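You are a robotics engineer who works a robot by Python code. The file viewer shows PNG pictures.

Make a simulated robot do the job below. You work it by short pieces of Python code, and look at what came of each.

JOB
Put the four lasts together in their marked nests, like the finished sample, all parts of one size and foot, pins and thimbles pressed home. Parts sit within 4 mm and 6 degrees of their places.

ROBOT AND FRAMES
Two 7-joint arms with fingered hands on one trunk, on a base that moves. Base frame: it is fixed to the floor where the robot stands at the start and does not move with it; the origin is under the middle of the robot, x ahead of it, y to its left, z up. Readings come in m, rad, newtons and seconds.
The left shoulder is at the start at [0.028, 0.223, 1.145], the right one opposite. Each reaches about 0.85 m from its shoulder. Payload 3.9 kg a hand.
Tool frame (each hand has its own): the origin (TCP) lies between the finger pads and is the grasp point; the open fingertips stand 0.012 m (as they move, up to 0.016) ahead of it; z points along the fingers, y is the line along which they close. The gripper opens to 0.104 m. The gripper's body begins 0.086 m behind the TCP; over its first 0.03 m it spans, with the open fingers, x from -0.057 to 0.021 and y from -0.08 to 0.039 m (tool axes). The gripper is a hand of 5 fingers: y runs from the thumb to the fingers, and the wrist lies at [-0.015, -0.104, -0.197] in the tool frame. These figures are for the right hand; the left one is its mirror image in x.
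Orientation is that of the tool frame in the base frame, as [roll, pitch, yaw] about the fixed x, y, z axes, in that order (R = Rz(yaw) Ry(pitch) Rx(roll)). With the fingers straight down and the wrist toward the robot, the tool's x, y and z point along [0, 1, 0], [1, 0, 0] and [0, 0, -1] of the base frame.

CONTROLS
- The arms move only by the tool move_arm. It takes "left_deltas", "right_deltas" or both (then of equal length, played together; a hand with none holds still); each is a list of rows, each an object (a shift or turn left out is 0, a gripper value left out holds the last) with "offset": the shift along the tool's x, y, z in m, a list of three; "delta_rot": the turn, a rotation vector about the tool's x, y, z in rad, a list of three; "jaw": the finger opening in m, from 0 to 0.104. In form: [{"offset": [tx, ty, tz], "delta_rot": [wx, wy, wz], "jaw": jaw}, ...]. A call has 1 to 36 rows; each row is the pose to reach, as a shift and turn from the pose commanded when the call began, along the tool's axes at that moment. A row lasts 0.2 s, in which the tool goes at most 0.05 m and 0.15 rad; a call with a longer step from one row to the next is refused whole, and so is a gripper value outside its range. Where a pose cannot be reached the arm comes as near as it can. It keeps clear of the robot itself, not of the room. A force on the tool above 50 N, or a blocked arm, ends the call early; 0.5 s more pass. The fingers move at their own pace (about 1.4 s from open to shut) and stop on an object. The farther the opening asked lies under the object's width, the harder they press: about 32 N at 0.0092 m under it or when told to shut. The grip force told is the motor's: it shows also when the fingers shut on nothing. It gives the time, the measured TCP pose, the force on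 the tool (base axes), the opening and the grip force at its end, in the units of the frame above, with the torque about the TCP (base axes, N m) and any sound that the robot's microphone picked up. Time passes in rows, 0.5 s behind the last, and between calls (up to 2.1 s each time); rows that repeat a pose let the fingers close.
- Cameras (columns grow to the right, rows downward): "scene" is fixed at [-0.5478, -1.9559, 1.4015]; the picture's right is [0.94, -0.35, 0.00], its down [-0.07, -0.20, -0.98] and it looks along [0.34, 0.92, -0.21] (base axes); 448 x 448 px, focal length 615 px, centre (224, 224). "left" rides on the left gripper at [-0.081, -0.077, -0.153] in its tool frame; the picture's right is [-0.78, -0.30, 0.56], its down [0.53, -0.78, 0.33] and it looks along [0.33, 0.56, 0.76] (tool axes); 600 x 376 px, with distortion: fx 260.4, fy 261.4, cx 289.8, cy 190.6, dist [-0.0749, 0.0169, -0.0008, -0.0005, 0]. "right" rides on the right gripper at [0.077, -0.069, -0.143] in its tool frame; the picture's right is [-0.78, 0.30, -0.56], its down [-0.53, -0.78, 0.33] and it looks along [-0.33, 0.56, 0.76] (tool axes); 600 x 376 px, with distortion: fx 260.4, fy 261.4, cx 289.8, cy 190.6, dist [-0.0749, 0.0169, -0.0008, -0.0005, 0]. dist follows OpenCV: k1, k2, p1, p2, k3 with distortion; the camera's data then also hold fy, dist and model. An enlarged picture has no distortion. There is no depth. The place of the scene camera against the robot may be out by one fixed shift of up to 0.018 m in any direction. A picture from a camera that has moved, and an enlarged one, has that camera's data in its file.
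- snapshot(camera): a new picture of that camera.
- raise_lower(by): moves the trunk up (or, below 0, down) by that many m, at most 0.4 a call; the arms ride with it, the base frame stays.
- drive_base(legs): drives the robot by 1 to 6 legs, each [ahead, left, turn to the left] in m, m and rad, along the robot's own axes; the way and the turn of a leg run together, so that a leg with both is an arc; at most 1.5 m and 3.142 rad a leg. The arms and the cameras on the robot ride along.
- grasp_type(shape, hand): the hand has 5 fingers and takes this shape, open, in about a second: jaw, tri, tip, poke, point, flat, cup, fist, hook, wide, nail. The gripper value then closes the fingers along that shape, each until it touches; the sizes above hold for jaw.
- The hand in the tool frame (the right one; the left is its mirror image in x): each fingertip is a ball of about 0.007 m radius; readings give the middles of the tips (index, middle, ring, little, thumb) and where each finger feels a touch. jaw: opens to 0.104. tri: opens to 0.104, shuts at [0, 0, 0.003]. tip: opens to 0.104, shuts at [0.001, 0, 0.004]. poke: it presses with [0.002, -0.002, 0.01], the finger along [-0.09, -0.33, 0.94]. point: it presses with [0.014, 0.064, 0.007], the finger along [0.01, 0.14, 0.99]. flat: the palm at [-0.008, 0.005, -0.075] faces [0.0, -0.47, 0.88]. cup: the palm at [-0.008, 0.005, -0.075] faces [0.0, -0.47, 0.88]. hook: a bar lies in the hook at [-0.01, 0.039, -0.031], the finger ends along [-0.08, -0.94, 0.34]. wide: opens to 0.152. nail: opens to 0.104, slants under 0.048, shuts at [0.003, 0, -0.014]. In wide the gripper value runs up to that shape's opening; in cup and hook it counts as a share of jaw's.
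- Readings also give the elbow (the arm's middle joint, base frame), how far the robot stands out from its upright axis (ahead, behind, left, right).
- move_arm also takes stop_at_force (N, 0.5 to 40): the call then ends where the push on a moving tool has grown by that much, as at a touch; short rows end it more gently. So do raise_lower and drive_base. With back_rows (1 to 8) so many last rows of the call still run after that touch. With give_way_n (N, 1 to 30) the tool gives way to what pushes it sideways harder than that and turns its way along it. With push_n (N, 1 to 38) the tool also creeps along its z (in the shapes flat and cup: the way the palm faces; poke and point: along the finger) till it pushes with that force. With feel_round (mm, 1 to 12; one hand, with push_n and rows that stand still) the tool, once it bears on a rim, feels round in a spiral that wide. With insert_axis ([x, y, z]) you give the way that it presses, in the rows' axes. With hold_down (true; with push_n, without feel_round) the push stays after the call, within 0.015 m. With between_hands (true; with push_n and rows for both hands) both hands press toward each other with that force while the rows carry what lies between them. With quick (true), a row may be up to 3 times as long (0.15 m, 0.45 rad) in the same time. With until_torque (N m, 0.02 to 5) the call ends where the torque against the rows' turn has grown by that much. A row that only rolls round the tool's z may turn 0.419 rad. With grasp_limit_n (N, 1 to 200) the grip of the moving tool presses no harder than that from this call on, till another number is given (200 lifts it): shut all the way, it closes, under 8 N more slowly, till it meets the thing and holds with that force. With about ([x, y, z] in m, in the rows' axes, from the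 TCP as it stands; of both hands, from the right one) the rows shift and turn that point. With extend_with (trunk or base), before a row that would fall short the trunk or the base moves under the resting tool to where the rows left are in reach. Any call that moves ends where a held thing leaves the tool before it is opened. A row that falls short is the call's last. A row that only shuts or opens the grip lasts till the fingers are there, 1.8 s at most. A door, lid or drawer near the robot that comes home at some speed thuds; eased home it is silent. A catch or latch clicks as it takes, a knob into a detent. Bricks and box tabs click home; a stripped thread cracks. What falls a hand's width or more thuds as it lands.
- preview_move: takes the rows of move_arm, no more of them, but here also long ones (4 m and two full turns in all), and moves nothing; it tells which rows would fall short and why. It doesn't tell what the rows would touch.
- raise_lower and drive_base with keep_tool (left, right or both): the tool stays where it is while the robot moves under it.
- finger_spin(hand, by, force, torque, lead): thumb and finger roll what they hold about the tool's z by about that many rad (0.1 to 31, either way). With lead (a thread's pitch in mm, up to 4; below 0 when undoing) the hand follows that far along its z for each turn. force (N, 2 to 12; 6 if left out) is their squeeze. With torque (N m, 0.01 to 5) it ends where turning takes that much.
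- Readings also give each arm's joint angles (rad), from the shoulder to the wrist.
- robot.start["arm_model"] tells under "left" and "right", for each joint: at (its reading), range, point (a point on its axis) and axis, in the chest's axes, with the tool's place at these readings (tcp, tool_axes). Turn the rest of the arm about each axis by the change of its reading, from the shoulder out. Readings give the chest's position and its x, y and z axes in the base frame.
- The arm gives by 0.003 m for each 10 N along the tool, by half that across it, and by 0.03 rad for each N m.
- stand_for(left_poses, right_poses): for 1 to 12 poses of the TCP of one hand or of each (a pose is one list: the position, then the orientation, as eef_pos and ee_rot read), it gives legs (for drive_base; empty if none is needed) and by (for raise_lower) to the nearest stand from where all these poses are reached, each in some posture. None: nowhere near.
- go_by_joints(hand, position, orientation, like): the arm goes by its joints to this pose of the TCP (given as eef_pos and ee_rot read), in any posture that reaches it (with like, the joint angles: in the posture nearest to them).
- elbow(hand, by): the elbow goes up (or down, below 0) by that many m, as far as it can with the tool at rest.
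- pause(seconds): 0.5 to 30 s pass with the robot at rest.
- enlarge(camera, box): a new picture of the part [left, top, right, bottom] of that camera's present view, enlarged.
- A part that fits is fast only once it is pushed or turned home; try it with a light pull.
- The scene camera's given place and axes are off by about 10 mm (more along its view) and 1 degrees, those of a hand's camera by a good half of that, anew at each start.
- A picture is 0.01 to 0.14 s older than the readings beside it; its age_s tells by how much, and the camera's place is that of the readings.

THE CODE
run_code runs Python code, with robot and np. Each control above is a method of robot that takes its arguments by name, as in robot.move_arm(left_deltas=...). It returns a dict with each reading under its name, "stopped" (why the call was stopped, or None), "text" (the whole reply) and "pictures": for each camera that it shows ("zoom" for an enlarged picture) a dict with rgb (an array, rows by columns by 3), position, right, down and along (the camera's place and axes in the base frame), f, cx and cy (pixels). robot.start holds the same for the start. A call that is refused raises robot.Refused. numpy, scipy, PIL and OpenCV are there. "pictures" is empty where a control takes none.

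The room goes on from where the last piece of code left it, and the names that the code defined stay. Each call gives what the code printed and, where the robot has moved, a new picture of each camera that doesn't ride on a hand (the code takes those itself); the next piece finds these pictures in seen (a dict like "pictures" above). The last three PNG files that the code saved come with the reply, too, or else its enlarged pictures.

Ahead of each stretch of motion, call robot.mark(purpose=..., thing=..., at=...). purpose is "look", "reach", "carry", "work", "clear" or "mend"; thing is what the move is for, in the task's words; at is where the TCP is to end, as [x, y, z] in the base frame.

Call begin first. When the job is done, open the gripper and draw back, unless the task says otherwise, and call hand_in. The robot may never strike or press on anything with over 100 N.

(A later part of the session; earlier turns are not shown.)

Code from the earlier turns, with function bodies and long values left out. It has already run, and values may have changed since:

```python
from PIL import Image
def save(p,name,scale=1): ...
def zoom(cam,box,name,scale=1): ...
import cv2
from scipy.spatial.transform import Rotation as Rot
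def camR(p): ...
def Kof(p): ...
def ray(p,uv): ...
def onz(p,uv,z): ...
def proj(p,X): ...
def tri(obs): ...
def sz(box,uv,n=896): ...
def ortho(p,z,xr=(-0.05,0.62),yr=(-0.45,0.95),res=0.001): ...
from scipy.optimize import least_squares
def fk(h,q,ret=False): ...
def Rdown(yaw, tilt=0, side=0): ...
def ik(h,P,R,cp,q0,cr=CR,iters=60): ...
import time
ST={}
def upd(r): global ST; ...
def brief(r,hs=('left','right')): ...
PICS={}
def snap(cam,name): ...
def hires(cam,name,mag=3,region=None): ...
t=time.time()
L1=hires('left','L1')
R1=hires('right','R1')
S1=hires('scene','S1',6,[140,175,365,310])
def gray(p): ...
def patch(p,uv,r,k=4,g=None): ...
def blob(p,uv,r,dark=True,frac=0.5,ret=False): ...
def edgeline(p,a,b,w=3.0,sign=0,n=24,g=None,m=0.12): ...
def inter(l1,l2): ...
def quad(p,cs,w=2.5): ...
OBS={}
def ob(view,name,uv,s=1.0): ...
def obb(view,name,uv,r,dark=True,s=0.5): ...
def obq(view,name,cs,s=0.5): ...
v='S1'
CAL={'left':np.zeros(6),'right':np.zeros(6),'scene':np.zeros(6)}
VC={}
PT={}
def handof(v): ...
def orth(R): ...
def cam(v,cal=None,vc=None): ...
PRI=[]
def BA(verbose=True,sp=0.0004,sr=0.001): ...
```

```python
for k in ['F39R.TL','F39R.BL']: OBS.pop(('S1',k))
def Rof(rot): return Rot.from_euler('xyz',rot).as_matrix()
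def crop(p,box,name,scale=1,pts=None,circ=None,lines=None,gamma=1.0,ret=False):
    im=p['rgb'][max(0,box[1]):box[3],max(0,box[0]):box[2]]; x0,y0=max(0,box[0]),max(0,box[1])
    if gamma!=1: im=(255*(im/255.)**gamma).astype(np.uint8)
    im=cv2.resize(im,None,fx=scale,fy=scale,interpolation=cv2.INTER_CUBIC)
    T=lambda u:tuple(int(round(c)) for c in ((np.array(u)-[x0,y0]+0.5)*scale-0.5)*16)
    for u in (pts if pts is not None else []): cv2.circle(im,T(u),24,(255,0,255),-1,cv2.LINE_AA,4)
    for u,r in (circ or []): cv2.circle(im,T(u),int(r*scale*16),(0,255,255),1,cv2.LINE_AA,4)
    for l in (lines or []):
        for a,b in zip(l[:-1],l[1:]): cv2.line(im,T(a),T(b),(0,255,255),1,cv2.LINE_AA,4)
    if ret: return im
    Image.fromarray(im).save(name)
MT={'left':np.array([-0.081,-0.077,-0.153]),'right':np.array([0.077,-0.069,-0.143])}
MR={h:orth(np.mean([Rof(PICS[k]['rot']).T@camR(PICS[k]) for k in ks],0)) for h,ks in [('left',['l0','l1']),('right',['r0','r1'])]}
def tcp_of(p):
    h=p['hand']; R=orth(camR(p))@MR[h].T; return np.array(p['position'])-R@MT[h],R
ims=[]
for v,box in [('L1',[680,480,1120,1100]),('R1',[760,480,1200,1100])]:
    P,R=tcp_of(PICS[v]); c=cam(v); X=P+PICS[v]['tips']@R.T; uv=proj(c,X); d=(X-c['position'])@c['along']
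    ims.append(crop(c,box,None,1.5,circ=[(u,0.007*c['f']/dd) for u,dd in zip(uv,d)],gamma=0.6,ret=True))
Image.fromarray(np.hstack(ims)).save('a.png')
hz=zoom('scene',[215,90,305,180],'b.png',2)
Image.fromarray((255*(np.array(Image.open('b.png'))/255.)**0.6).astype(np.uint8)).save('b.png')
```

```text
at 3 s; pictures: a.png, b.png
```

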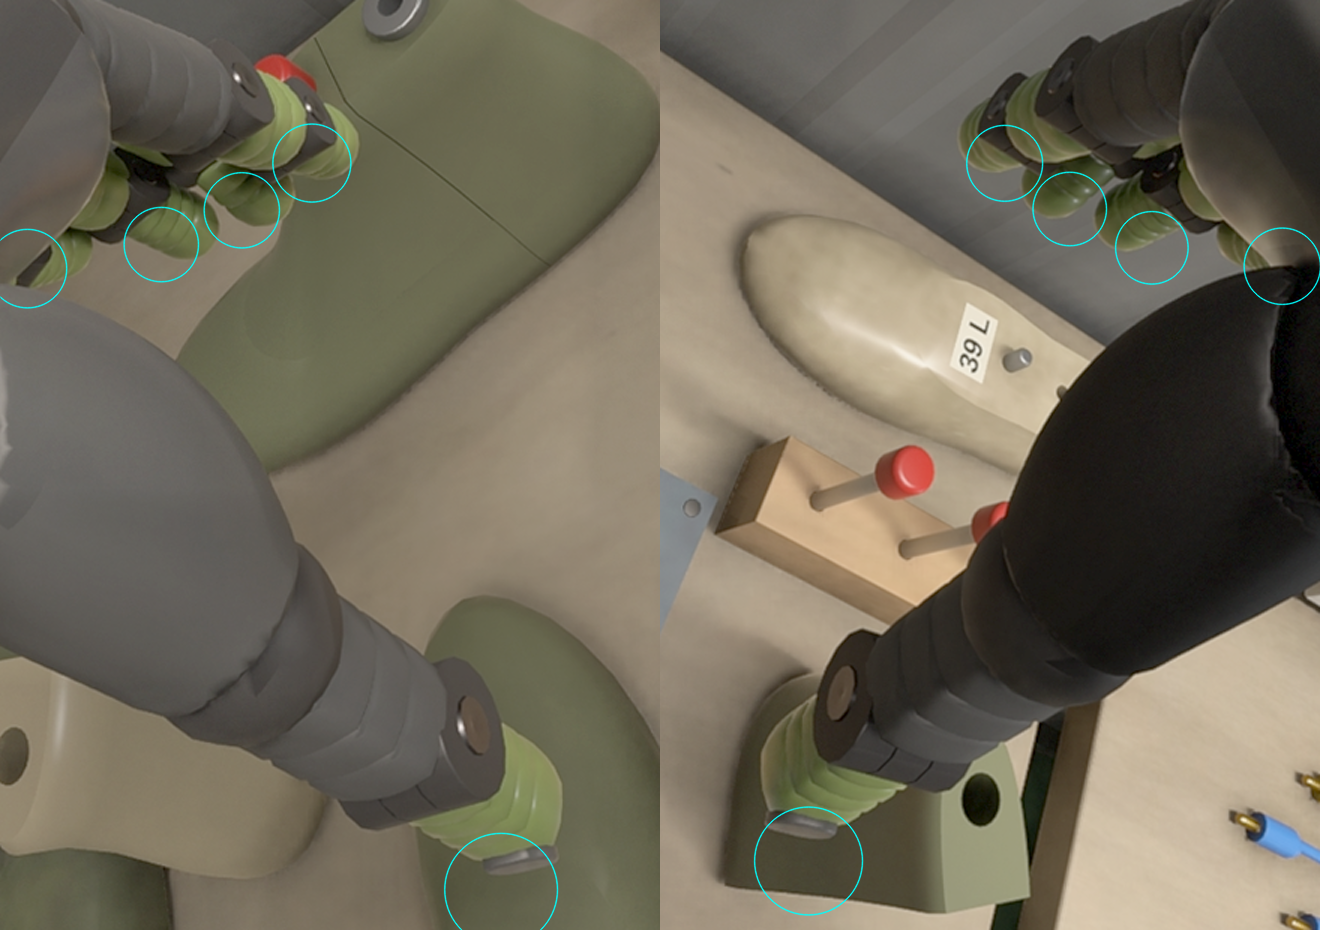

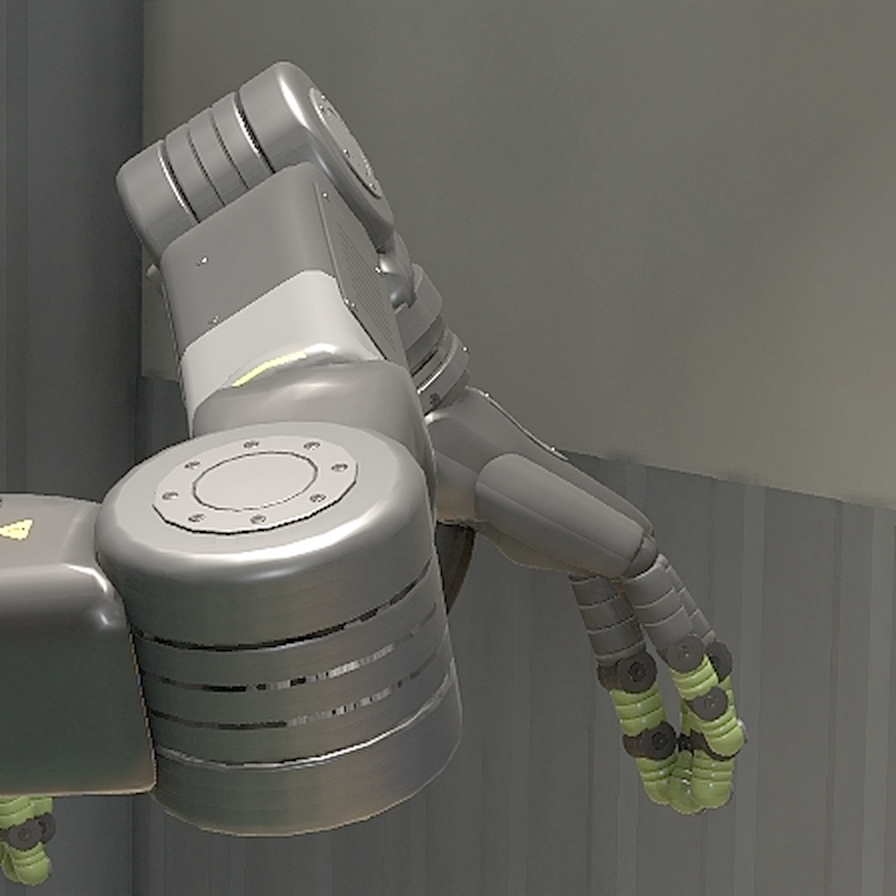

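```python
def orthov(v,z,xr,yr,res=0.00025,grid=0.02,gamma=0.8,lines=None,pts=None):
    c=cam(v) if isinstance(v,str) else v
    im=ortho(c,z,xr,yr,res); im=(255*(im/255.)**gamma).astype(np.uint8); im=np.ascontiguousarray(im)
    T=lambda X:(int(round((yr[1]-X[1])/res*16)),int(round((xr[1]-X[0])/res*16)))
    if grid:
        for x in np.arange(np.ceil(xr[0]/grid),xr[1]/grid)*grid:
            for y in np.arange(np.ceil(yr[0]/grid),yr[1]/grid)*grid:
                u=T((x,y)); cv2.drawMarker(im,(u[0]//16,u[1]//16),(255,255,0),cv2.MARKER_CROSS,5,1)
            cv2.putText(im,'%.0f'%(x*1000),(0,int((xr[1]-x)/res)+4),0,0.4,(255,255,0),1,cv2.LINE_AA)
        for y in np.arange(np.ceil(yr[0]/grid),yr[1]/grid)*grid: cv2.putText(im,'%.0f'%(y*1000),(int((yr[1]-y)/res)-12,10),0,0.4,(255,255,0),1,cv2.LINE_AA)
    for l in (lines or []):
        for a,b in zip(l[:-1],l[1:]): cv2.line(im,T(a),T(b),(0,255,255),1,cv2.LINE_AA,4)
    for X in (pts if pts is not None else []): cv2.circle(im,T(X),24,(255,0,255),-1,cv2.LINE_AA,4)
    return im
def out(ims,name='a.png'):
    h=max(i.shape[0] for i in ims); Image.fromarray(np.hstack([np.pad(i,((0,h-i.shape[0]),(0,4),(0,0))) for i in ims])).save(name)
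out([orthov('L1',0.833,(0.04,0.28),(0.31,0.56),0.00033),orthov('L1',0.80,(0.04,0.28),(0.31,0.56),0.00033)])
Sc=cam('S1')
for n,u,z in [('F39R.h',(180,316),.833),('F42R.h',(138,283),.833),('F39L.h',(1238,520),.833),('F39L tl',(1212,531),.833),('F39L tr',(1294,521),.833),('F39L bl',(1202,611),.785),('F39R rear r',(163,324),.833),('F39R rear l',(149,310),.833),('F42L.st',(146,199),.845),('H39R.h',(94,134),.9215),('H42L.h',(434,92),.9215),('B39R.h',(640.5,459.5),.8745)]: print(n,onz(Sc,u,z))
print('wall',onz(cam('R1'),(100,72),.785),onz(cam('R1'),(1040,686),.785))
```

```text
F39R.h [0.0747 0.3885 0.833 ]
F42R.h [0.0737 0.4993 0.833 ]
F39L.h [ 0.4918 -0.2925  0.833 ]
F39L tl [ 0.4673 -0.3064  0.833 ]
F39L tr [ 0.5196 -0.3047  0.833 ]
F39L bl [ 0.4681 -0.2982  0.785 ]
F39R rear r [0.0577 0.3692 0.833 ]
F39R rear l [0.0595 0.4135 0.833 ]
F42L.st [0.1411 0.736  0.845 ]
H39R.h [0.0713 0.6106 0.9215]
H42L.h [0.3645 0.7004 0.9215]
B39R.h [ 0.1731 -0.2043  0.8745]
wall [0.5643 0.409  0.785 ] [ 0.5799 -0.3119  0.785 ]
at 3 s; pictures: a.png
```

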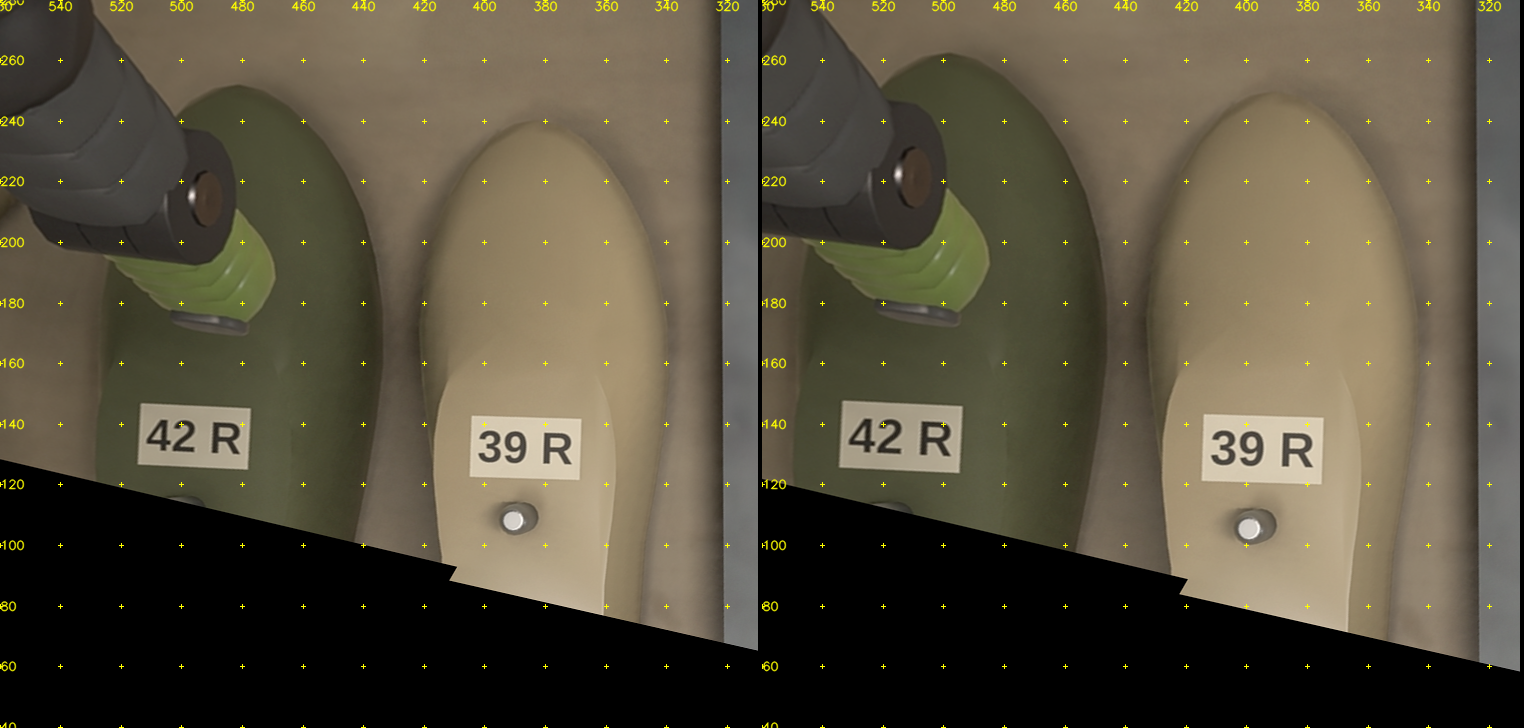

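```python
from scipy.ndimage import gaussian_filter1d, uniform_filter1d
def pose(h):
    p=dict(robot.snapshot(camera=h)['pictures'][h]); p['hand']=h; return tcp_of(p)
def ypr(R):
    yaw=np.arctan2(R[1,1],R[0,1]); E=Rdown(yaw).T@R; return np.degrees(np.r_[yaw,Rot.from_matrix(E).as_rotvec()[:2]])
def RD(yaw,tilt=0,side=0): return Rdown(np.radians(yaw),np.radians(tilt),np.radians(side))
JAW={'left':0.104,'right':0.104}
def plan(P0,R0,j0,wps,v=0.042,w=0.125,sm=1.6,n=None):
    # wps: (P,R,jaw or None[,speed]) ; returns the rows' absolute poses
    dt=0.05; Ps=[P0];Rs=[R0];Js=[j0]
    for wp in wps:
        P,R,j=wp[:3]; vv=wp[3] if len(wp)>3 else v
        Pa,Ra,ja=Ps[-1],Rs[-1],Js[-1]; P=Pa if P is None else np.array(P,float); R=Ra if R is None else R; j=ja if j is None else j
        rv=Rot.from_matrix(Ra.T@R).as_rotvec(); T=max(np.linalg.norm(P-Pa)/vv,np.linalg.norm(rv)/w,abs(j-ja)/0.016,dt); k=int(np.ceil(T/dt))
        for s in np.arange(1,k+1)/k: Ps.append(Pa+s*(P-Pa));Rs.append(Ra@Rot.from_rotvec(rv*s).as_matrix());Js.append(ja+s*(j-ja))
    A=np.c_[np.array(Ps),np.array(Rs).reshape(-1,9),Js]; m=int(sm/dt)//2*2+1
    A=np.r_[np.repeat(A[:1],m//2,0),A,np.repeat(A[-1:],m//2,0)]; A=uniform_filter1d(A,m,axis=0,mode='nearest')
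    N=int(np.ceil((len(A)-1)*dt-1e-9)) if n is None else n
    ii=np.arange(1,N+1)/N*(len(A)-1); B=np.array([np.interp(ii,np.arange(len(A)),A[:,c]) for c in range(13)]).T
    return [(b[:3],orth(b[3:12].reshape(3,3)),float(b[12])) for b in B]
def rows_of(P0,R0,tr,jaw=True):
    rows=[]
    for P,R,j in tr:
        d={'offset':(R0.T@(P-P0)).tolist(),'delta_rot':Rot.from_matrix(R0.T@R).as_rotvec().tolist()}
        if jaw: d['jaw']=float(np.clip(j,0,0.104))
        rows.append(d)
    return rows
def status(h,r=None):
    r=ST if r is None else r; P,R=pose(h)
    print('%s t=%.1f stop=%s P=%s ypr=%s F=%s T=%s w=%.4f gf=%.1f q=%s'%(h,r['clock'],r['stopped'],P,ypr(R).round(2),r[h+'_wrist_force'],r[h+'_wrist_torque'],r[h+'_grip_width'],r[h+'_gripper_force'],np.round(r[h+'_joint angles'],2).tolist()))
    known=('clock','left_','right_','trunk travel','robot x','stands out','chest ')
    ex=[l for l in r['text'].split('\n') if not l.startswith(known) or ('touch' in l and l.startswith(h)) or 'mean' in l]
    if ex: print('  ',' | '.join(ex))
    return P,R
def go(h,wps,v=0.042,w=0.125,sm=1.6,dry=False,check=True,hold=0,**kw):
    P0,R0=pose(h); tr=plan(P0,R0,JAW[h],wps,v,w,sm); usej=any(wp[2] is not None for wp in wps)
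    tr=tr+[tr[-1]]*hold
    if len(tr)>36: raise Exception('too many rows %d'%len(tr))
    rows=rows_of(P0,R0,tr,usej)
    if check or dry:
        pv=robot.preview_move(**{h+'_deltas':rows})
        if dry or 'short' in pv['text'] and not pv['text'].lower().startswith(('no row','all')): print('rows',len(rows),'preview:',pv['text'])
        if dry: return pv
        if 'short' in pv['text'] and not pv['text'].lower().startswith(('no row','all')): raise Exception('preview failed')
    r=upd(robot.move_arm(**{h+'_deltas':rows},**kw))
    if usej: JAW[h]=tr[-1][2]
    P,R=status(h,r); print('   err mm',((P-tr[-1][0])*1000).round(1),'deg',np.degrees(Rot.from_matrix(R@tr[-1][1].T).as_rotvec()).round(2))
    return r
pv=go('left',[((0.118,0.387,0.885),RD(-92),0.090)],dry=True); print({k:v for k,v in pv.items() if k not in('text','pictures')})
```

```text
rows 15 preview: every row is in reach
left fingertips at the last pose, as now bent (base frame): [[0.112, 0.329, 0.884], [0.129, 0.327, 0.883], [0.146, 0.325, 0.887], [0.161, 0.328, 0.906], [0.122, 0.445, 0.885]]
{'stopped': None, 'every row is in reach': '', 'left fingertips at the last pose, as now bent (base frame)': [[0.112, 0.329, 0.884], [0.129, 0.327, 0.883], [0.146, 0.325, 0.887], [0.161, 0.328, 0.906], [0.122, 0.445, 0.885]]}
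at 3 s; pictures: scene
```

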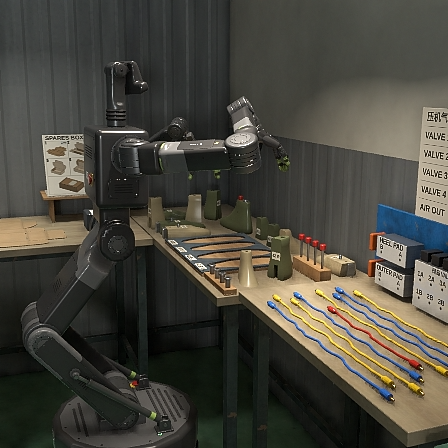

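```python
def go(h,wps,v=0.042,w=0.125,sm=1.6,dry=False,check=True,hold=0,**kw):
    P0,R0=pose(h); tr=plan(P0,R0,JAW[h],wps,v,w,sm); usej=any(wp[2] is not None for wp in wps)
    tr=tr+[tr[-1]]*hold
    if len(tr)>36: raise Exception('too many rows %d'%len(tr))
    rows=rows_of(P0,R0,tr,usej)
    if check or dry:
        pv=robot.preview_move(**{h+'_deltas':rows}); ok='every row is in reach' in pv['text']
        if dry or not ok: print('rows',len(rows),'preview:',pv['text'].split('\n'+h+' fingertips')[0])
        if dry: return ok
        if not ok: raise Exception('preview failed')
    r=upd(robot.move_arm(**{h+'_deltas':rows},**kw))
    if usej: JAW[h]=tr[-1][2]
    P,R=status(h,r); print('   err mm',((P-tr[-1][0])*1000).round(1),'deg',np.degrees(Rot.from_matrix(R@tr[-1][1].T).as_rotvec()).round(2))
    return r
robot.mark(purpose='reach',thing='forepart 39 R',at=[0.118,0.387,0.808])
r=go('left',[((0.118,0.387,0.885),RD(-92),0.090)])
L2=hires('left','L2'); save(L2,'a.png')
```

```text
left t=7.4 stop=None P=[0.1181 0.386  0.8858] ypr=[-91.99  -0.33   0.11] F=[-0.2, -0.3, 0.6] T=[0.01, 0.0, 0.02] w=0.0910 gf=0.0 q=[0.1, 1.13, -0.11, 1.91, 1.76, -1.48, -1.24]
   left joints allow a turn about the tool's z of: [2.443, -2.443]
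   err mm [ 0.1 -1.   0.8] deg [-0.34 -0.1   0.01]
at 7 s; pictures: scene, a.png
```

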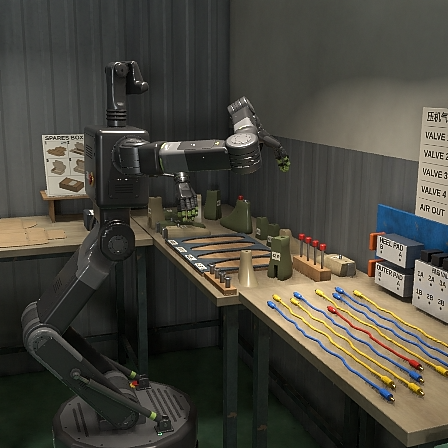

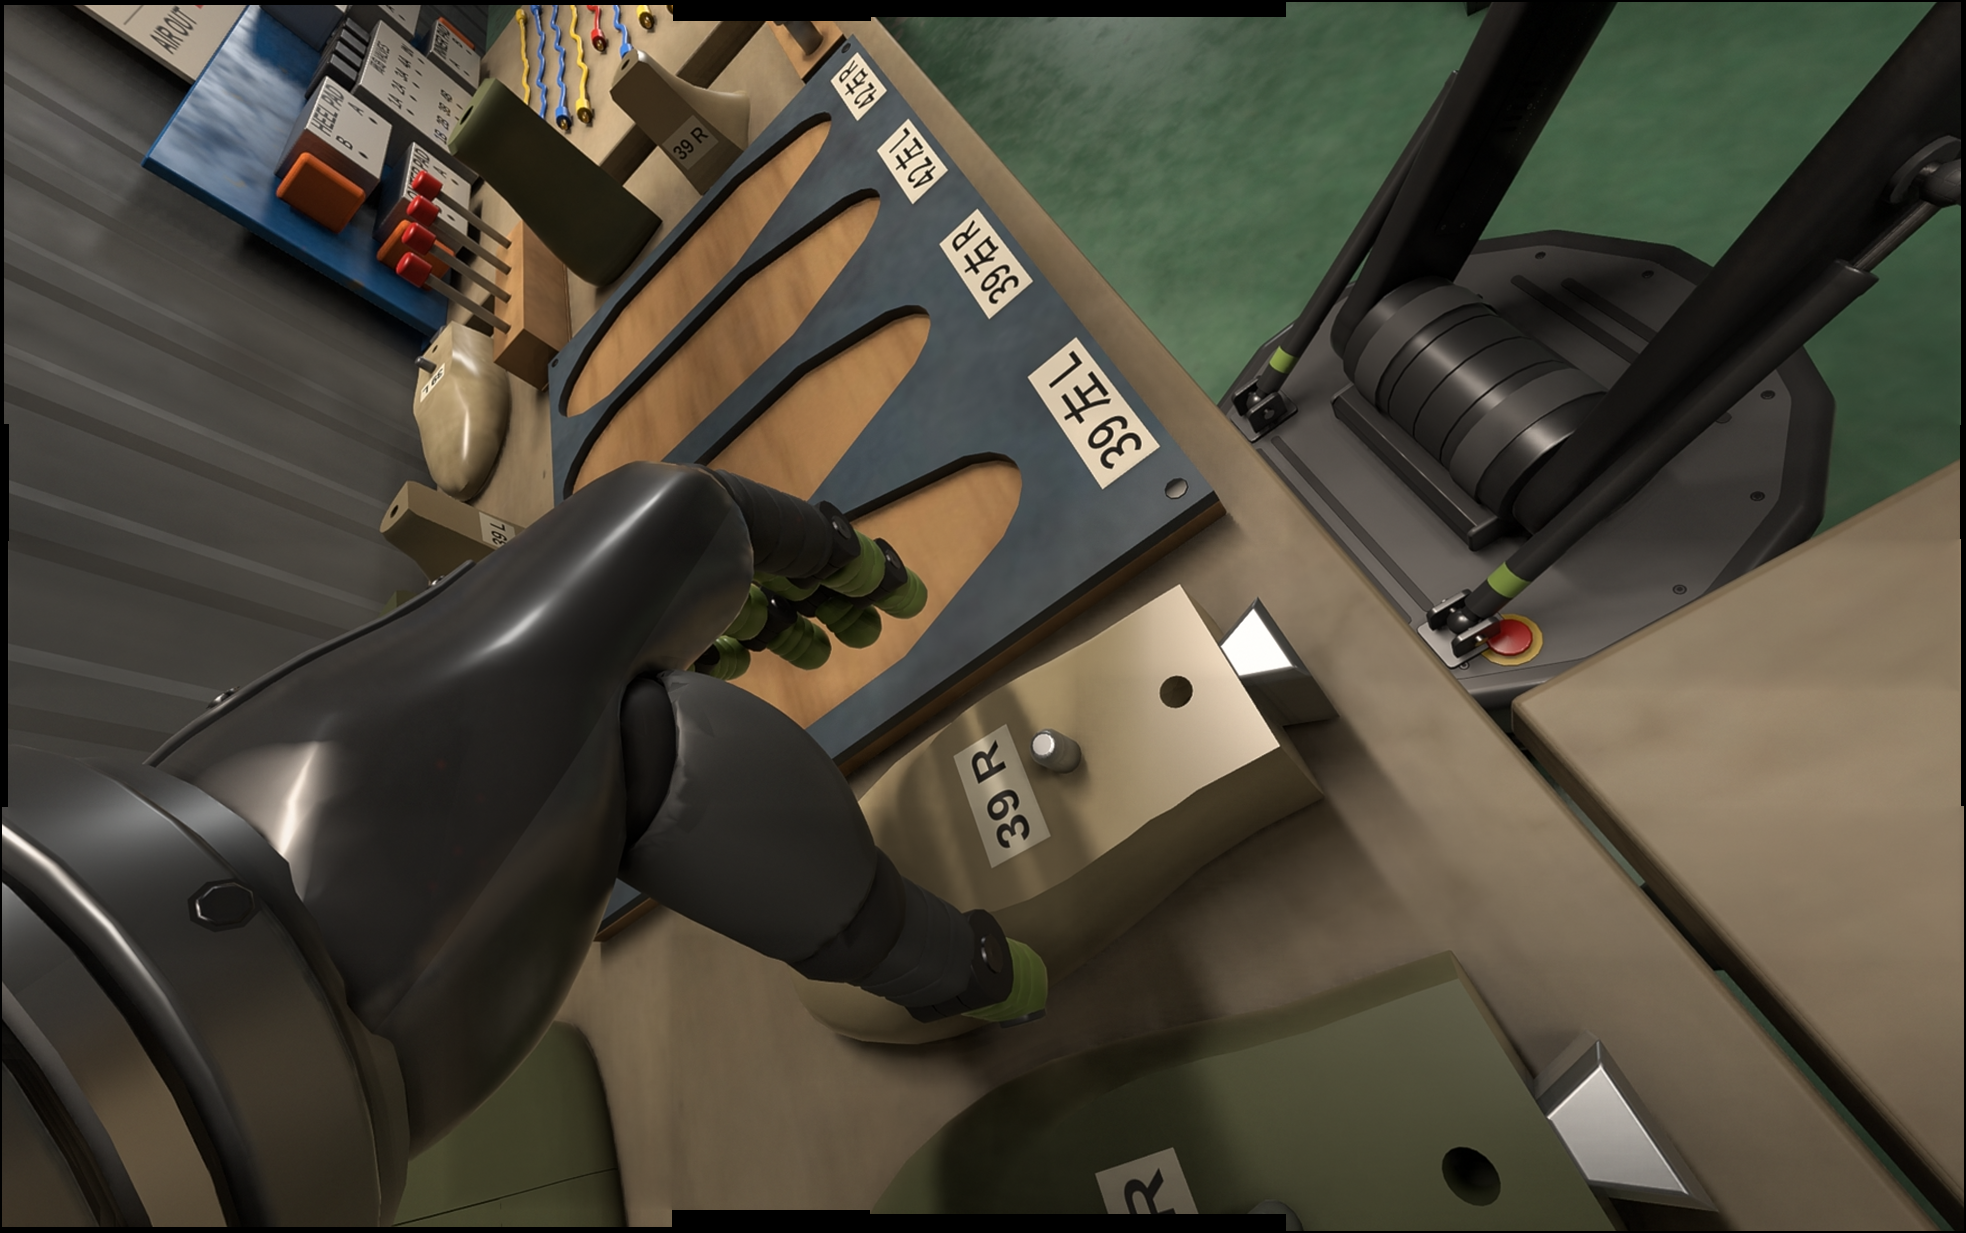

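```python
v='L2'
obq(v,'N39L.',[(1104,489),(1029,377),(1076,338),(1159,447)]);obq(v,'N39R.',[(989,318),(940,244),(978,209),(1032,282)]);obq(v,'N42L.',[(913,203),(877,151),(907,119),(947,171)]);obq(v,'N42R.',[(858,120),(831,82),(857,52),(886,90)])
obq(v,'F39R.',[(991,867),(953,755),(1006,724),(1051,836)])
for n,u in [('boltNL',(1176,489)),('boltNR',(846,46)),('boltFR',(554,364)),('F39R.st',(1044,744)),('F42R.TR',(1096,1174)),('F42R.BR',(1173,1148)),('B39L.h',(394,512)),('B39R.h',(628,60)),('F39L.h',(435,348)),('knot',(544,474)),('H42R.bl',(661,222))]: ob(v,n,u,1.5)
obb(v,'F39R.h',(1176,691),16);obb(v,'F42R.h',(1471,1176),30)
v='S1'
obq(v,'N39R.',[(246,432),(282,460),(250,463),(215,435)],1);obq(v,'N42L.',[(299,478),(339,507),(306,511),(267,481)],1);obq(v,'N42R.',[(359,528),(403,562),(369,566),(326,532)],1)
obq(v,'N39L.',[(197,390),(230,414),(200,417),(168,393)],1)
for k in ['TR','BR']: OBS.pop(('S1','F39R.'+k))
for k in ['TL','TR','BR','BL']: OBS.pop(('S1','F42R.'+k))
BA()
def show(pre):
    print('; '.join('%s %s'%(n,(PT[n]*1000).round(1)) for n in sorted(PT) if n.startswith(pre)))
show(('N','bolt','F','knot','H','B39R'))
out([orthov('L2',PT['N39L.TL'][2],(0.02,0.39),(-0.16,0.34),0.0004)])
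```

```text
quad? S1 N39R. 4.918629210097521
quad? S1 N42L. 5.851755877071469
quad? S1 N42R. 6.541438175244707
quad? S1 N39L. 5.710040803935385
left [  8.5   5.6   2.7   7.4   0.4 -10.6] sd [1.7 1.3 2.2 2.3 1.7 2.2]
right [ -1.6   5.4 -15.2   7.6  -3.8   5.4] sd [2.2 2.  2.5 3.2 2.9 2.4]
scene [  5.7  11.  -36.1  -4.6 -12.3  -5.3] sd [6.3 5.7 6.5 2.1 2.4 2.4]
cost 58.4 n 103
L1 33 rms 0.19 [ 0.1 -0.3  0.   0.4 -0.1 -0.4] []
L2 33 rms 0.30 [-0.   0.1 -0.   0.3  0.1  0. ] []
R1 27 rms 0.29 [ 0.1  0.  -0.   0.3  0.4  0.1] []
S1 39 rms 0.22 [0. 0. 0. 0. 0. 0.] []
l0 5 rms 0.60 [ 0.   0.2  0.  -0.5  0.1  0.2] []
r0 3 rms 0.37 [-0.1  0.  -0.1 -0.1 -0.4  0. ] []
B39R.h [ 161.7 -212.9  877.3]; F39L.h [ 486.9 -287.5  832.8]; F39L.st [ 485.4 -250.2  845.1]; F39R.BL [113.3 402.5 833.7]; F39R.BR [112.2 366.4 833.8]; F39R.TL [133.3 402.  833.6]; F39R.TR [132.3 365.9 833.7]; F39R.h [ 64.6 385.9 833.6]; F39R.st [ 99.8 384.7 846.4]; F42R.BL [126.9 514.3 833.6]; F42R.BR [115.5 475.8 833.1]; F42R.TL [147.1 513.4 833.5]; F42R.TR [135.6 475.  832.8]; F42R.h [ 63.7 496.1 833.6]; H39L.h [235.8 600.6 922.6]; H42R.bl [ 233.5 -222.4  787.6]; H42R.h [ 276.7 -238.4  922. ]; N39L.BL [ 30.  292.9 805. ]; N39L.BR [ 30.6 222.4 804.9]; N39L.TL [ 54.2 292.9 804.7]; N39L.TR [ 54.8 222.9 805.1]; N39R.BL [ 30.9 177.6 805. ]; N39R.BR [ 31.4 106.8 805. ]; N39R.TL [ 55.2 177.6 804.9]; N39R.TR [ 55.7 107.  804.9]; N42L.BL [ 31.7  62.  805. ]; N42L.BR [ 32.2  -9.  805. ]; N42L.TL [ 56.1  62.2 804.9]; N42L.TR [ 56.6  -8.6 805. ]; N42R.BL [ 32.6 -53.6 805. ]; N42R.BR [  33.1 -124.6  805.1]; N42R.TL [ 56.9 -53.5 804.9]; N42R.TR [  57.4 -124.3  805.1]; boltFL [351.7 313.9 803.7]; boltFR [ 355.5 -138.9  804.6]; boltNL [ 34.1 311.8 804.9]; boltNR [  36.5 -143.8  805.1]; knot [398.1 -56.4 787. ]
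at 7 s; pictures: a.png
```

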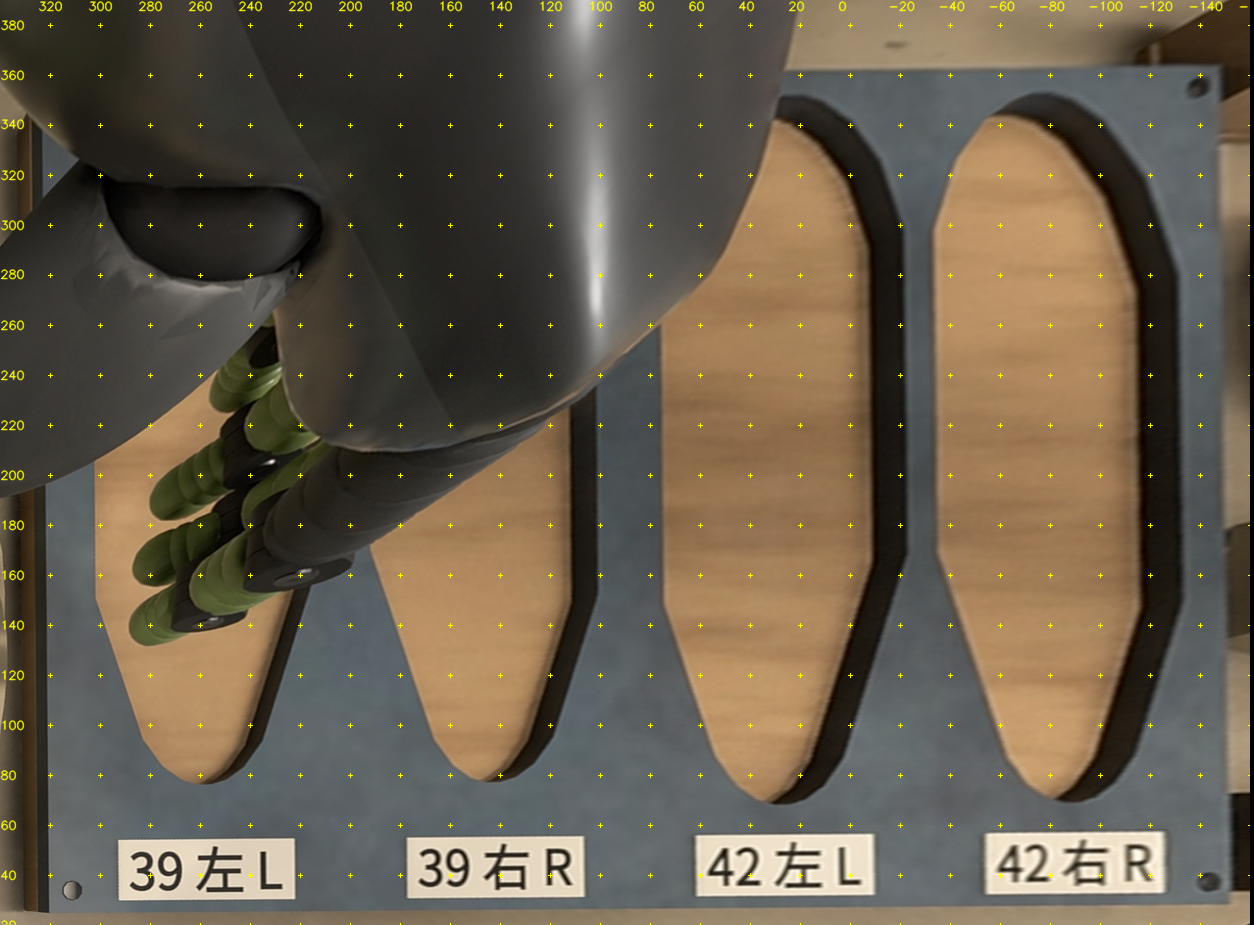

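```python
import inspect
def BA(verbose=False,sp=0.0004,sr=0.001):
    names=sorted({n for (v,n) in OBS}); names=[n for n in names if len({v if handof(v)!='scene' else 'S' for (v,m) in OBS if m==n})>=2]
    views=sorted({v for (v,n) in OBS if n in names and handof(v)!='scene'}); allv=sorted({v for (v,n) in OBS if n in names})
    X0=np.array([PT[n] if n in PT else tri([(cam(v),OBS[(v,m)][0]) for (v,m) in OBS if m==n])[0] for n in names])
    cs=['left','right','scene']; nv=len(views)
    x0=np.r_[np.concatenate([CAL[c] for c in cs]),np.concatenate([VC.get(v,np.zeros(6)) for v in views]),X0.ravel()]
    per={v:[n for n in names if (v,n) in OBS] for v in allv}
    idx={v:np.array([names.index(n) for n in per[v]]) for v in allv}; UV={v:np.array([OBS[(v,n)][0] for n in per[v]]) for v in allv}; SG={v:np.array([OBS[(v,n)][1] for n in per[v]]) for v in allv}
    light={v:{k:PICS[v][k] for k in PICS[v] if k in('position','f','fy','cx','cy','dist')} for v in allv}; R0s={v:orth(camR(PICS[v])) for v in allv}
    def f(x,parts=False):
        X=x[18+6*nv:].reshape(-1,3); out=[]
        for v in allv:
            c=x[6*cs.index(handof(v)):][:6]+(x[18+6*views.index(v):][:6] if v in views else 0)
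            R=R0s[v]@cv2.Rodrigues(c[3:])[0]; q=dict(light[v]); q.update(position=q['position']+R0s[v]@c[:3],right=R[:,0],down=R[:,1],along=R[:,2])
            e=(proj(q,X[idx[v]])-UV[v])/SG[v][:,None]
            out.append(e.ravel() if parts else (e*np.sqrt(2/(np.sqrt(1+(e**2).sum(1)/4)+1))[:,None]).ravel())
        if parts: return out
        out.append(x[:12]/np.tile([.009]*3+[.012]*3,2)); out.append(x[12:18]/np.array([.02,.02,.04]+[.02]*3)); out.append(x[18:18+6*nv]/np.tile([sp]*3+[sr]*3,nv))
        D=dict(zip(names,X))
        for g in PRI: out.append(np.atleast_1d(g(D)))
        return np.concatenate(out)
    s=least_squares(f,x0,x_scale=0.001,method='lm'); x=s.x
    cov=np.linalg.inv(s.jac.T@s.jac); sd=np.sqrt(np.diag(cov))
    for i,c in enumerate(cs):
        CAL[c]=x[6*i:6*i+6].copy()
        if c=='scene': print(c,(CAL[c]*1000).round(1)); continue
        print(c,(CAL[c]*1000).round(1),'cam in tool',((MT[c]+MR[c]@CAL[c][:3])*1000).round(1),'sd',(np.sqrt(np.diag(MR[c]@cov[6*i:6*i+3,6*i:6*i+3]@MR[c].T))*1000).round(1),(sd[6*i+3:6*i+6]*1000).round(1))
    for i,v in enumerate(views): VC[v]=x[18+6*i:24+6*i].copy()
    for n,X in zip(names,x[18+6*nv:].reshape(-1,3)): PT[n]=X.copy()
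    print('cost',round(s.cost*2,1),'n',len(s.fun)-len(x))
    for v,e in zip(allv,f(x,True)):
        e=e.reshape(-1,2); bad=[(n,(ee*sg).round(1).tolist()) for n,ee,sg in zip(per[v],e,SG[v]) if np.linalg.norm(ee)>2.5]
        if verbose or bad: print(v,len(e),'rms %.2f'%np.sqrt((e**2).mean()),(VC.get(v,np.zeros(6))*1000).round(1),bad)
def level(D,pred,s):
    z=np.array([X[2] for n,X in D.items() if pred(n)]); return (z-z.mean())/s
PRI.clear()
PRI.append(lambda D:level(D,lambda n:n[0]=='N' and n[-3]=='.',0.0002))
PRI.append(lambda D:level(D,lambda n:n.startswith('bolt'),0.0003))
PRI.append(lambda D:level(D,lambda n:n in('B42L.h','B42R.h','B39L.h'),0.0002))
PRI.append(lambda D:level(D,lambda n:n in('H42R.h','H39L.h','H42L.h','H39R.h'),0.0003))
PRI.append(lambda D:level(D,lambda n:n in('F39R.h','F42R.h','F39L.h','F42L.h'),0.0002))
BA(True); show(('N39L','bolt','F39R','knot','H','B39R','B42L.b'))
def tipsview(v,box,sc=1.5):
    P,R=tcp_of(PICS[v]); c=cam(v,vc=np.zeros(6)); X=P+PICS[v]['tips']@R.T; uv=proj(c,X); d=(X-c['position'])@c['along']
    return crop(c,box,None,sc,circ=[(u,0.007*c['f']/dd) for u,dd in zip(uv,d)],gamma=0.6,ret=True)
out([tipsview('L2',[680,480,1120,1100],1.2),tipsview('R1',[760,480,1200,1100],1.2)])
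```

```text
left [ 8.6  5.4  1.6  8.1  0.3 -8.7] cam in tool [ -84.2  -82.9 -145.2] sd [0.9 0.7 6.1] [2.2 1.6 2.4]
right [ -1.6   8.  -17.5  10.2  -0.5   8.1] cam in tool [  79.8  -85.4 -152.8] sd [1.9 2.1 6.1] [3.4 3.  2.6]
scene [ -0.9  12.  -39.5  -4.   -9.8  -6.6]
cost 29.8 n 131
L1 33 rms 0.20 [-0.1 -0.3 -0.1  0.4 -0.4 -0.5] []
L2 33 rms 0.31 [0.1 0.1 0.1 0.1 0.3 0.3] []
R1 27 rms 0.25 [ 0.   0.  -0.   0.   0.1  0. ] []
S1 39 rms 0.20 [0. 0. 0. 0. 0. 0.] []
l0 5 rms 0.55 [ 0.1  0.2 -0.  -0.4  0.1  0.1] []
r0 3 rms 0.26 [-0.  -0.  -0.   0.  -0.1  0. ] []
B39R.h [ 160.  -213.5  877.7]; B42L.bl [403.  290.  787.6]; B42L.br [406.3 235.3 787.7]; F39R.BL [112.9 402.8 834. ]; F39R.BR [111.8 366.6 834.1]; F39R.TL [133.  402.2 834. ]; F39R.TR [131.9 366.  834. ]; F39R.h [ 64.1 386.1 833.7]; F39R.st [ 99.3 384.9 846.6]; H39L.h [236.1 601.5 922.9]; H42R.bl [ 232.1 -223.2  788. ]; H42R.h [ 274.8 -239.5  922.8]; N39L.BL [ 29.3 293.  805.1]; N39L.BR [ 29.7 222.4 805.1]; N39L.TL [ 53.5 293.1 805.1]; N39L.TR [ 54.  222.7 805.1]; boltFL [351.2 313.5 804.9]; boltFR [ 354.4 -139.9  805. ]; boltNL [ 33.4 312.  805. ]; boltNR [  34.9 -144.2  805. ]; knot [397.4 -57.3 787.2]
at 7 s; pictures: a.png
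```

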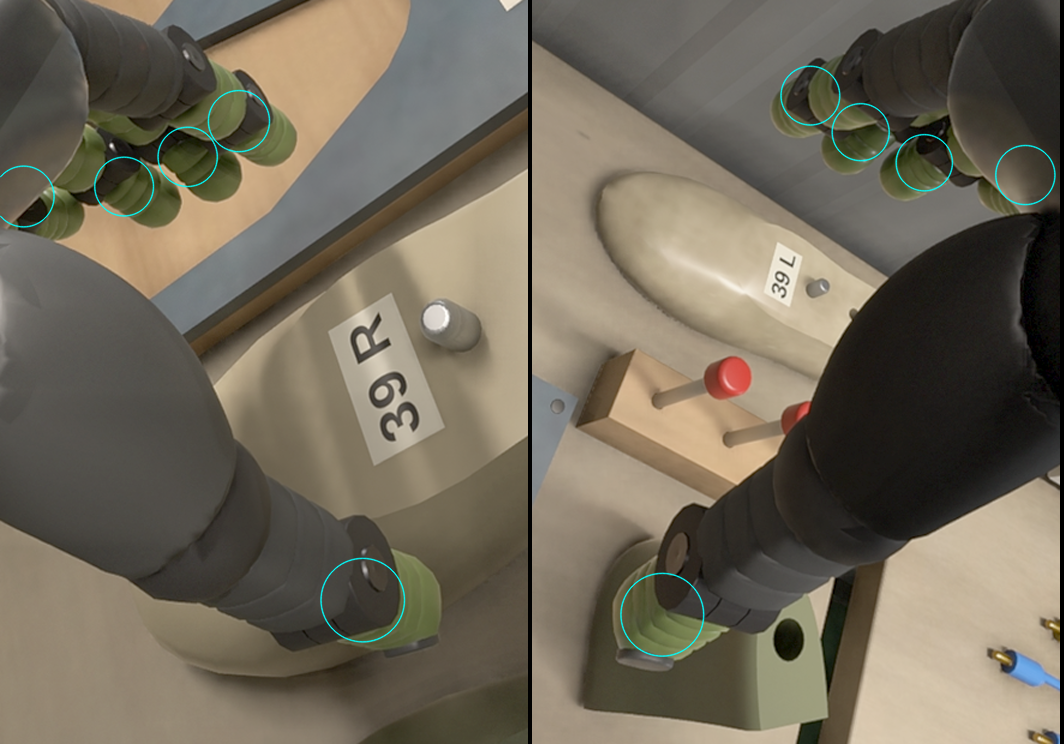

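```python
TIPOBS=[('L2',0,(902,596)),('L2',1,(856,622)),('L2',2,(806,646)),('L2',3,(728,658)),('L1',0,(893,575)),('L1',1,(850,607)),('L1',2,(801,628)),('R1',0,(984,570)),('R1',1,(1026,601)),('R1',2,(1073,622))]
for h in ['left','right']:
    T=[t for t in TIPOBS if handof(t[0])==h]
    def ft(dz):
        e=[]
        for v,i,u in T:
            c=CAL[h].copy(); c[:3]+=MR[h].T@np.array([0,0,dz[0]]); P,R=tcp_of(PICS[v]); e.append(proj(cam(v,c,np.zeros(6)),P+R@PICS[v]['tips'][i])[0]-u)
        return np.ravel(e)
    s=least_squares(ft,[0.]); print(h,s.x,s.fun.round(1))
```

```text
left [-0.0097] [-2.2 -2.4  1.8  0.1  0.4 -0.1 -1.8 -3.7  2.8  1.7  1.7 -0.4  0.2  0. ]
right [-0.0053] [-3.3 -3.5 -3.8 -4.7  1.5 -0.7]
at 7 s; pictures: none, as the robot has not moved
```

```python
def BA(verbose=False,sp=0.0004,sr=0.001):
    names=sorted({n for (v,n) in OBS}); names=[n for n in names if len({v if handof(v)!='scene' else 'S' for (v,m) in OBS if m==n})>=2]
    views=sorted({v for (v,n) in OBS if n in names and handof(v)!='scene'}); allv=sorted({v for (v,n) in OBS if n in names})
    X0=np.array([PT[n] if n in PT else tri([(cam(v),OBS[(v,m)][0]) for (v,m) in OBS if m==n])[0] for n in names])
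    cs=['left','right','scene']; nv=len(views)
    x0=np.r_[np.concatenate([CAL[c] for c in cs]),np.concatenate([VC.get(v,np.zeros(6)) for v in views]),X0.ravel()]
    per={v:[n for n in names if (v,n) in OBS] for v in allv}
    idx={v:np.array([names.index(n) for n in per[v]]) for v in allv}; UV={v:np.array([OBS[(v,n)][0] for n in per[v]]) for v in allv}; SG={v:np.array([OBS[(v,n)][1] for n in per[v]]) for v in allv}
    light={v:{k:PICS[v][k] for k in PICS[v] if k in('position','f','fy','cx','cy','dist')} for v in allv}; R0s={v:orth(camR(PICS[v])) for v in allv}
    TP=[(cs.index(handof(v)),MR[handof(v)].T@(PICS[v]['tips'][i]-MT[handof(v)]),PICS[v]['f'],np.array(u)-[PICS[v]['cx'],PICS[v]['cy']]) for v,i,u in TIPOBS]
    def f(x,parts=False):
        X=x[18+6*nv:].reshape(-1,3); out=[]
        for v in allv:
            c=x[6*cs.index(handof(v)):][:6]+(x[18+6*views.index(v):][:6] if v in views else 0)
            R=R0s[v]@cv2.Rodrigues(c[3:])[0]; q=dict(light[v]); q.update(position=q['position']+R0s[v]@c[:3],right=R[:,0],down=R[:,1],along=R[:,2])
            e=(proj(q,X[idx[v]])-UV[v])/SG[v][:,None]
            out.append(e.ravel() if parts else (e*np.sqrt(2/(np.sqrt(1+(e**2).sum(1)/4)+1))[:,None]).ravel())
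        if parts: return out
        out.append(x[:12]/np.tile([.009]*3+[.012]*3,2)); out.append(x[12:18]/np.array([.02,.02,.04]+[.02]*3)); out.append(x[18:18+6*nv]/np.tile([sp]*3+[sr]*3,nv))
        Rc=[cv2.Rodrigues(x[6*i+3:6*i+6].copy())[0] for i in range(2)]
        for i,t,ff,u in TP:
            c=Rc[i].T@(t-x[6*i:6*i+3]); out.append((ff*c[:2]/c[2]-u)/5)
        D=dict(zip(names,X))
        for g in PRI: out.append(np.atleast_1d(g(D)))
        return np.concatenate(out)
    s=least_squares(f,x0,x_scale=0.001,method='lm'); x=s.x
    cov=np.linalg.inv(s.jac.T@s.jac); sd=np.sqrt(np.diag(cov))
    for i,c in enumerate(cs):
        CAL[c]=x[6*i:6*i+6].copy()
        if c=='scene': continue
        print(c,'rot',(CAL[c][3:]*1000).round(1),'cam in tool',((MT[c]+MR[c]@CAL[c][:3])*1000).round(1),'sd',(np.sqrt(np.diag(MR[c]@cov[6*i:6*i+3,6*i:6*i+3]@MR[c].T))*1000).round(1),(sd[6*i+3:6*i+6]*1000).round(1))
    for i,v in enumerate(views): VC[v]=x[18+6*i:24+6*i].copy()
    for n,X in zip(names,x[18+6*nv:].reshape(-1,3)): PT[n]=X.copy()
    print('cost',round(s.cost*2,1),'n',len(s.fun)-len(x))
    for v,e in zip(allv,f(x,True)):
        e=e.reshape(-1,2); bad=[(n,(ee*sg).round(1).tolist()) for n,ee,sg in zip(per[v],e,SG[v]) if np.linalg.norm(ee)>2.5]
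        if verbose or bad: print(v,len(e),'rms %.2f'%np.sqrt((e**2).mean()),(VC.get(v,np.zeros(6))*1000).round(1),bad)
BA(True); show(('N39L','bolt','F39R','F42R.h','knot','H','B39R','B42L.b'))
ZB=np.mean([PT[n][2] for n in PT if n[0]=='N'])-0.0002; ZF=PT['F39R.h'][2]; print(ZB,ZF)
xr,yr=(0.05,0.37),(-0.15,0.33)
out([orthov('L1',ZB,xr,(0.08,0.33),0.0004),orthov('R1',ZB,xr,(-0.15,0.21),0.0004)])
out([orthov('L2',ZF,(0.02,0.16),(0.34,0.54),0.0002,0.01)],'b.png')
```

```text
left rot [ 7.8  0.1 -7.7] cam in tool [ -84.   -82.7 -154.1] sd [0.6 0.6 0.8] [2.  1.4 1.8]
right rot [10.6  0.2  9.1] cam in tool [  81.3  -86.4 -160.5] sd [1.3 1.4 1.1] [3.3 2.9 1.7]
cost 38.9 n 151
L1 33 rms 0.21 [-0.  -0.3  0.1  0.3 -0.5 -0.8] []
L2 33 rms 0.30 [0.  0.2 0.  0.1 0.4 0.4] []
R1 27 rms 0.25 [ 0.2 -0.1  0.   0.3  0.5  0.1] []
S1 39 rms 0.20 [0. 0. 0. 0. 0. 0.] []
l0 5 rms 0.58 [ 0.1  0.4 -0.1 -0.7  0.3  0.3] []
r0 3 rms 0.28 [-0.1  0.1 -0.1 -0.1 -0.2 -0.1] []
B39R.h [ 159.6 -211.4  886.9]; B42L.bl [402.5 290.4 797.2]; B42L.br [405.7 235.8 797.3]; F39R.BL [113.  403.  843.6]; F39R.BR [111.9 366.9 843.6]; F39R.TL [133.1 402.4 843.5]; F39R.TR [132.  366.3 843.5]; F39R.h [ 64.3 386.4 843.1]; F39R.st [ 99.5 385.2 856.1]; F42R.h [ 63.8 496.7 843.1]; H39L.h [236.3 601.7 932.1]; H42R.bl [ 231.6 -221.1  797.5]; H42R.h [ 274.  -237.3  931.9]; N39L.BL [ 29.6 293.6 814.5]; N39L.BR [ 30.  223.2 814.5]; N39L.TL [ 53.8 293.6 814.5]; N39L.TR [ 54.2 223.4 814.6]; boltFL [350.9 313.9 814.4]; boltFR [ 353.7 -138.2  814.4]; boltNL [ 33.7 312.5 814.4]; boltNR [  34.9 -142.2  814.5]; knot [396.6 -55.9 796.9]
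0.8143283675210775 0.8431062621085487
at 7 s; pictures: a.png, b.png
```

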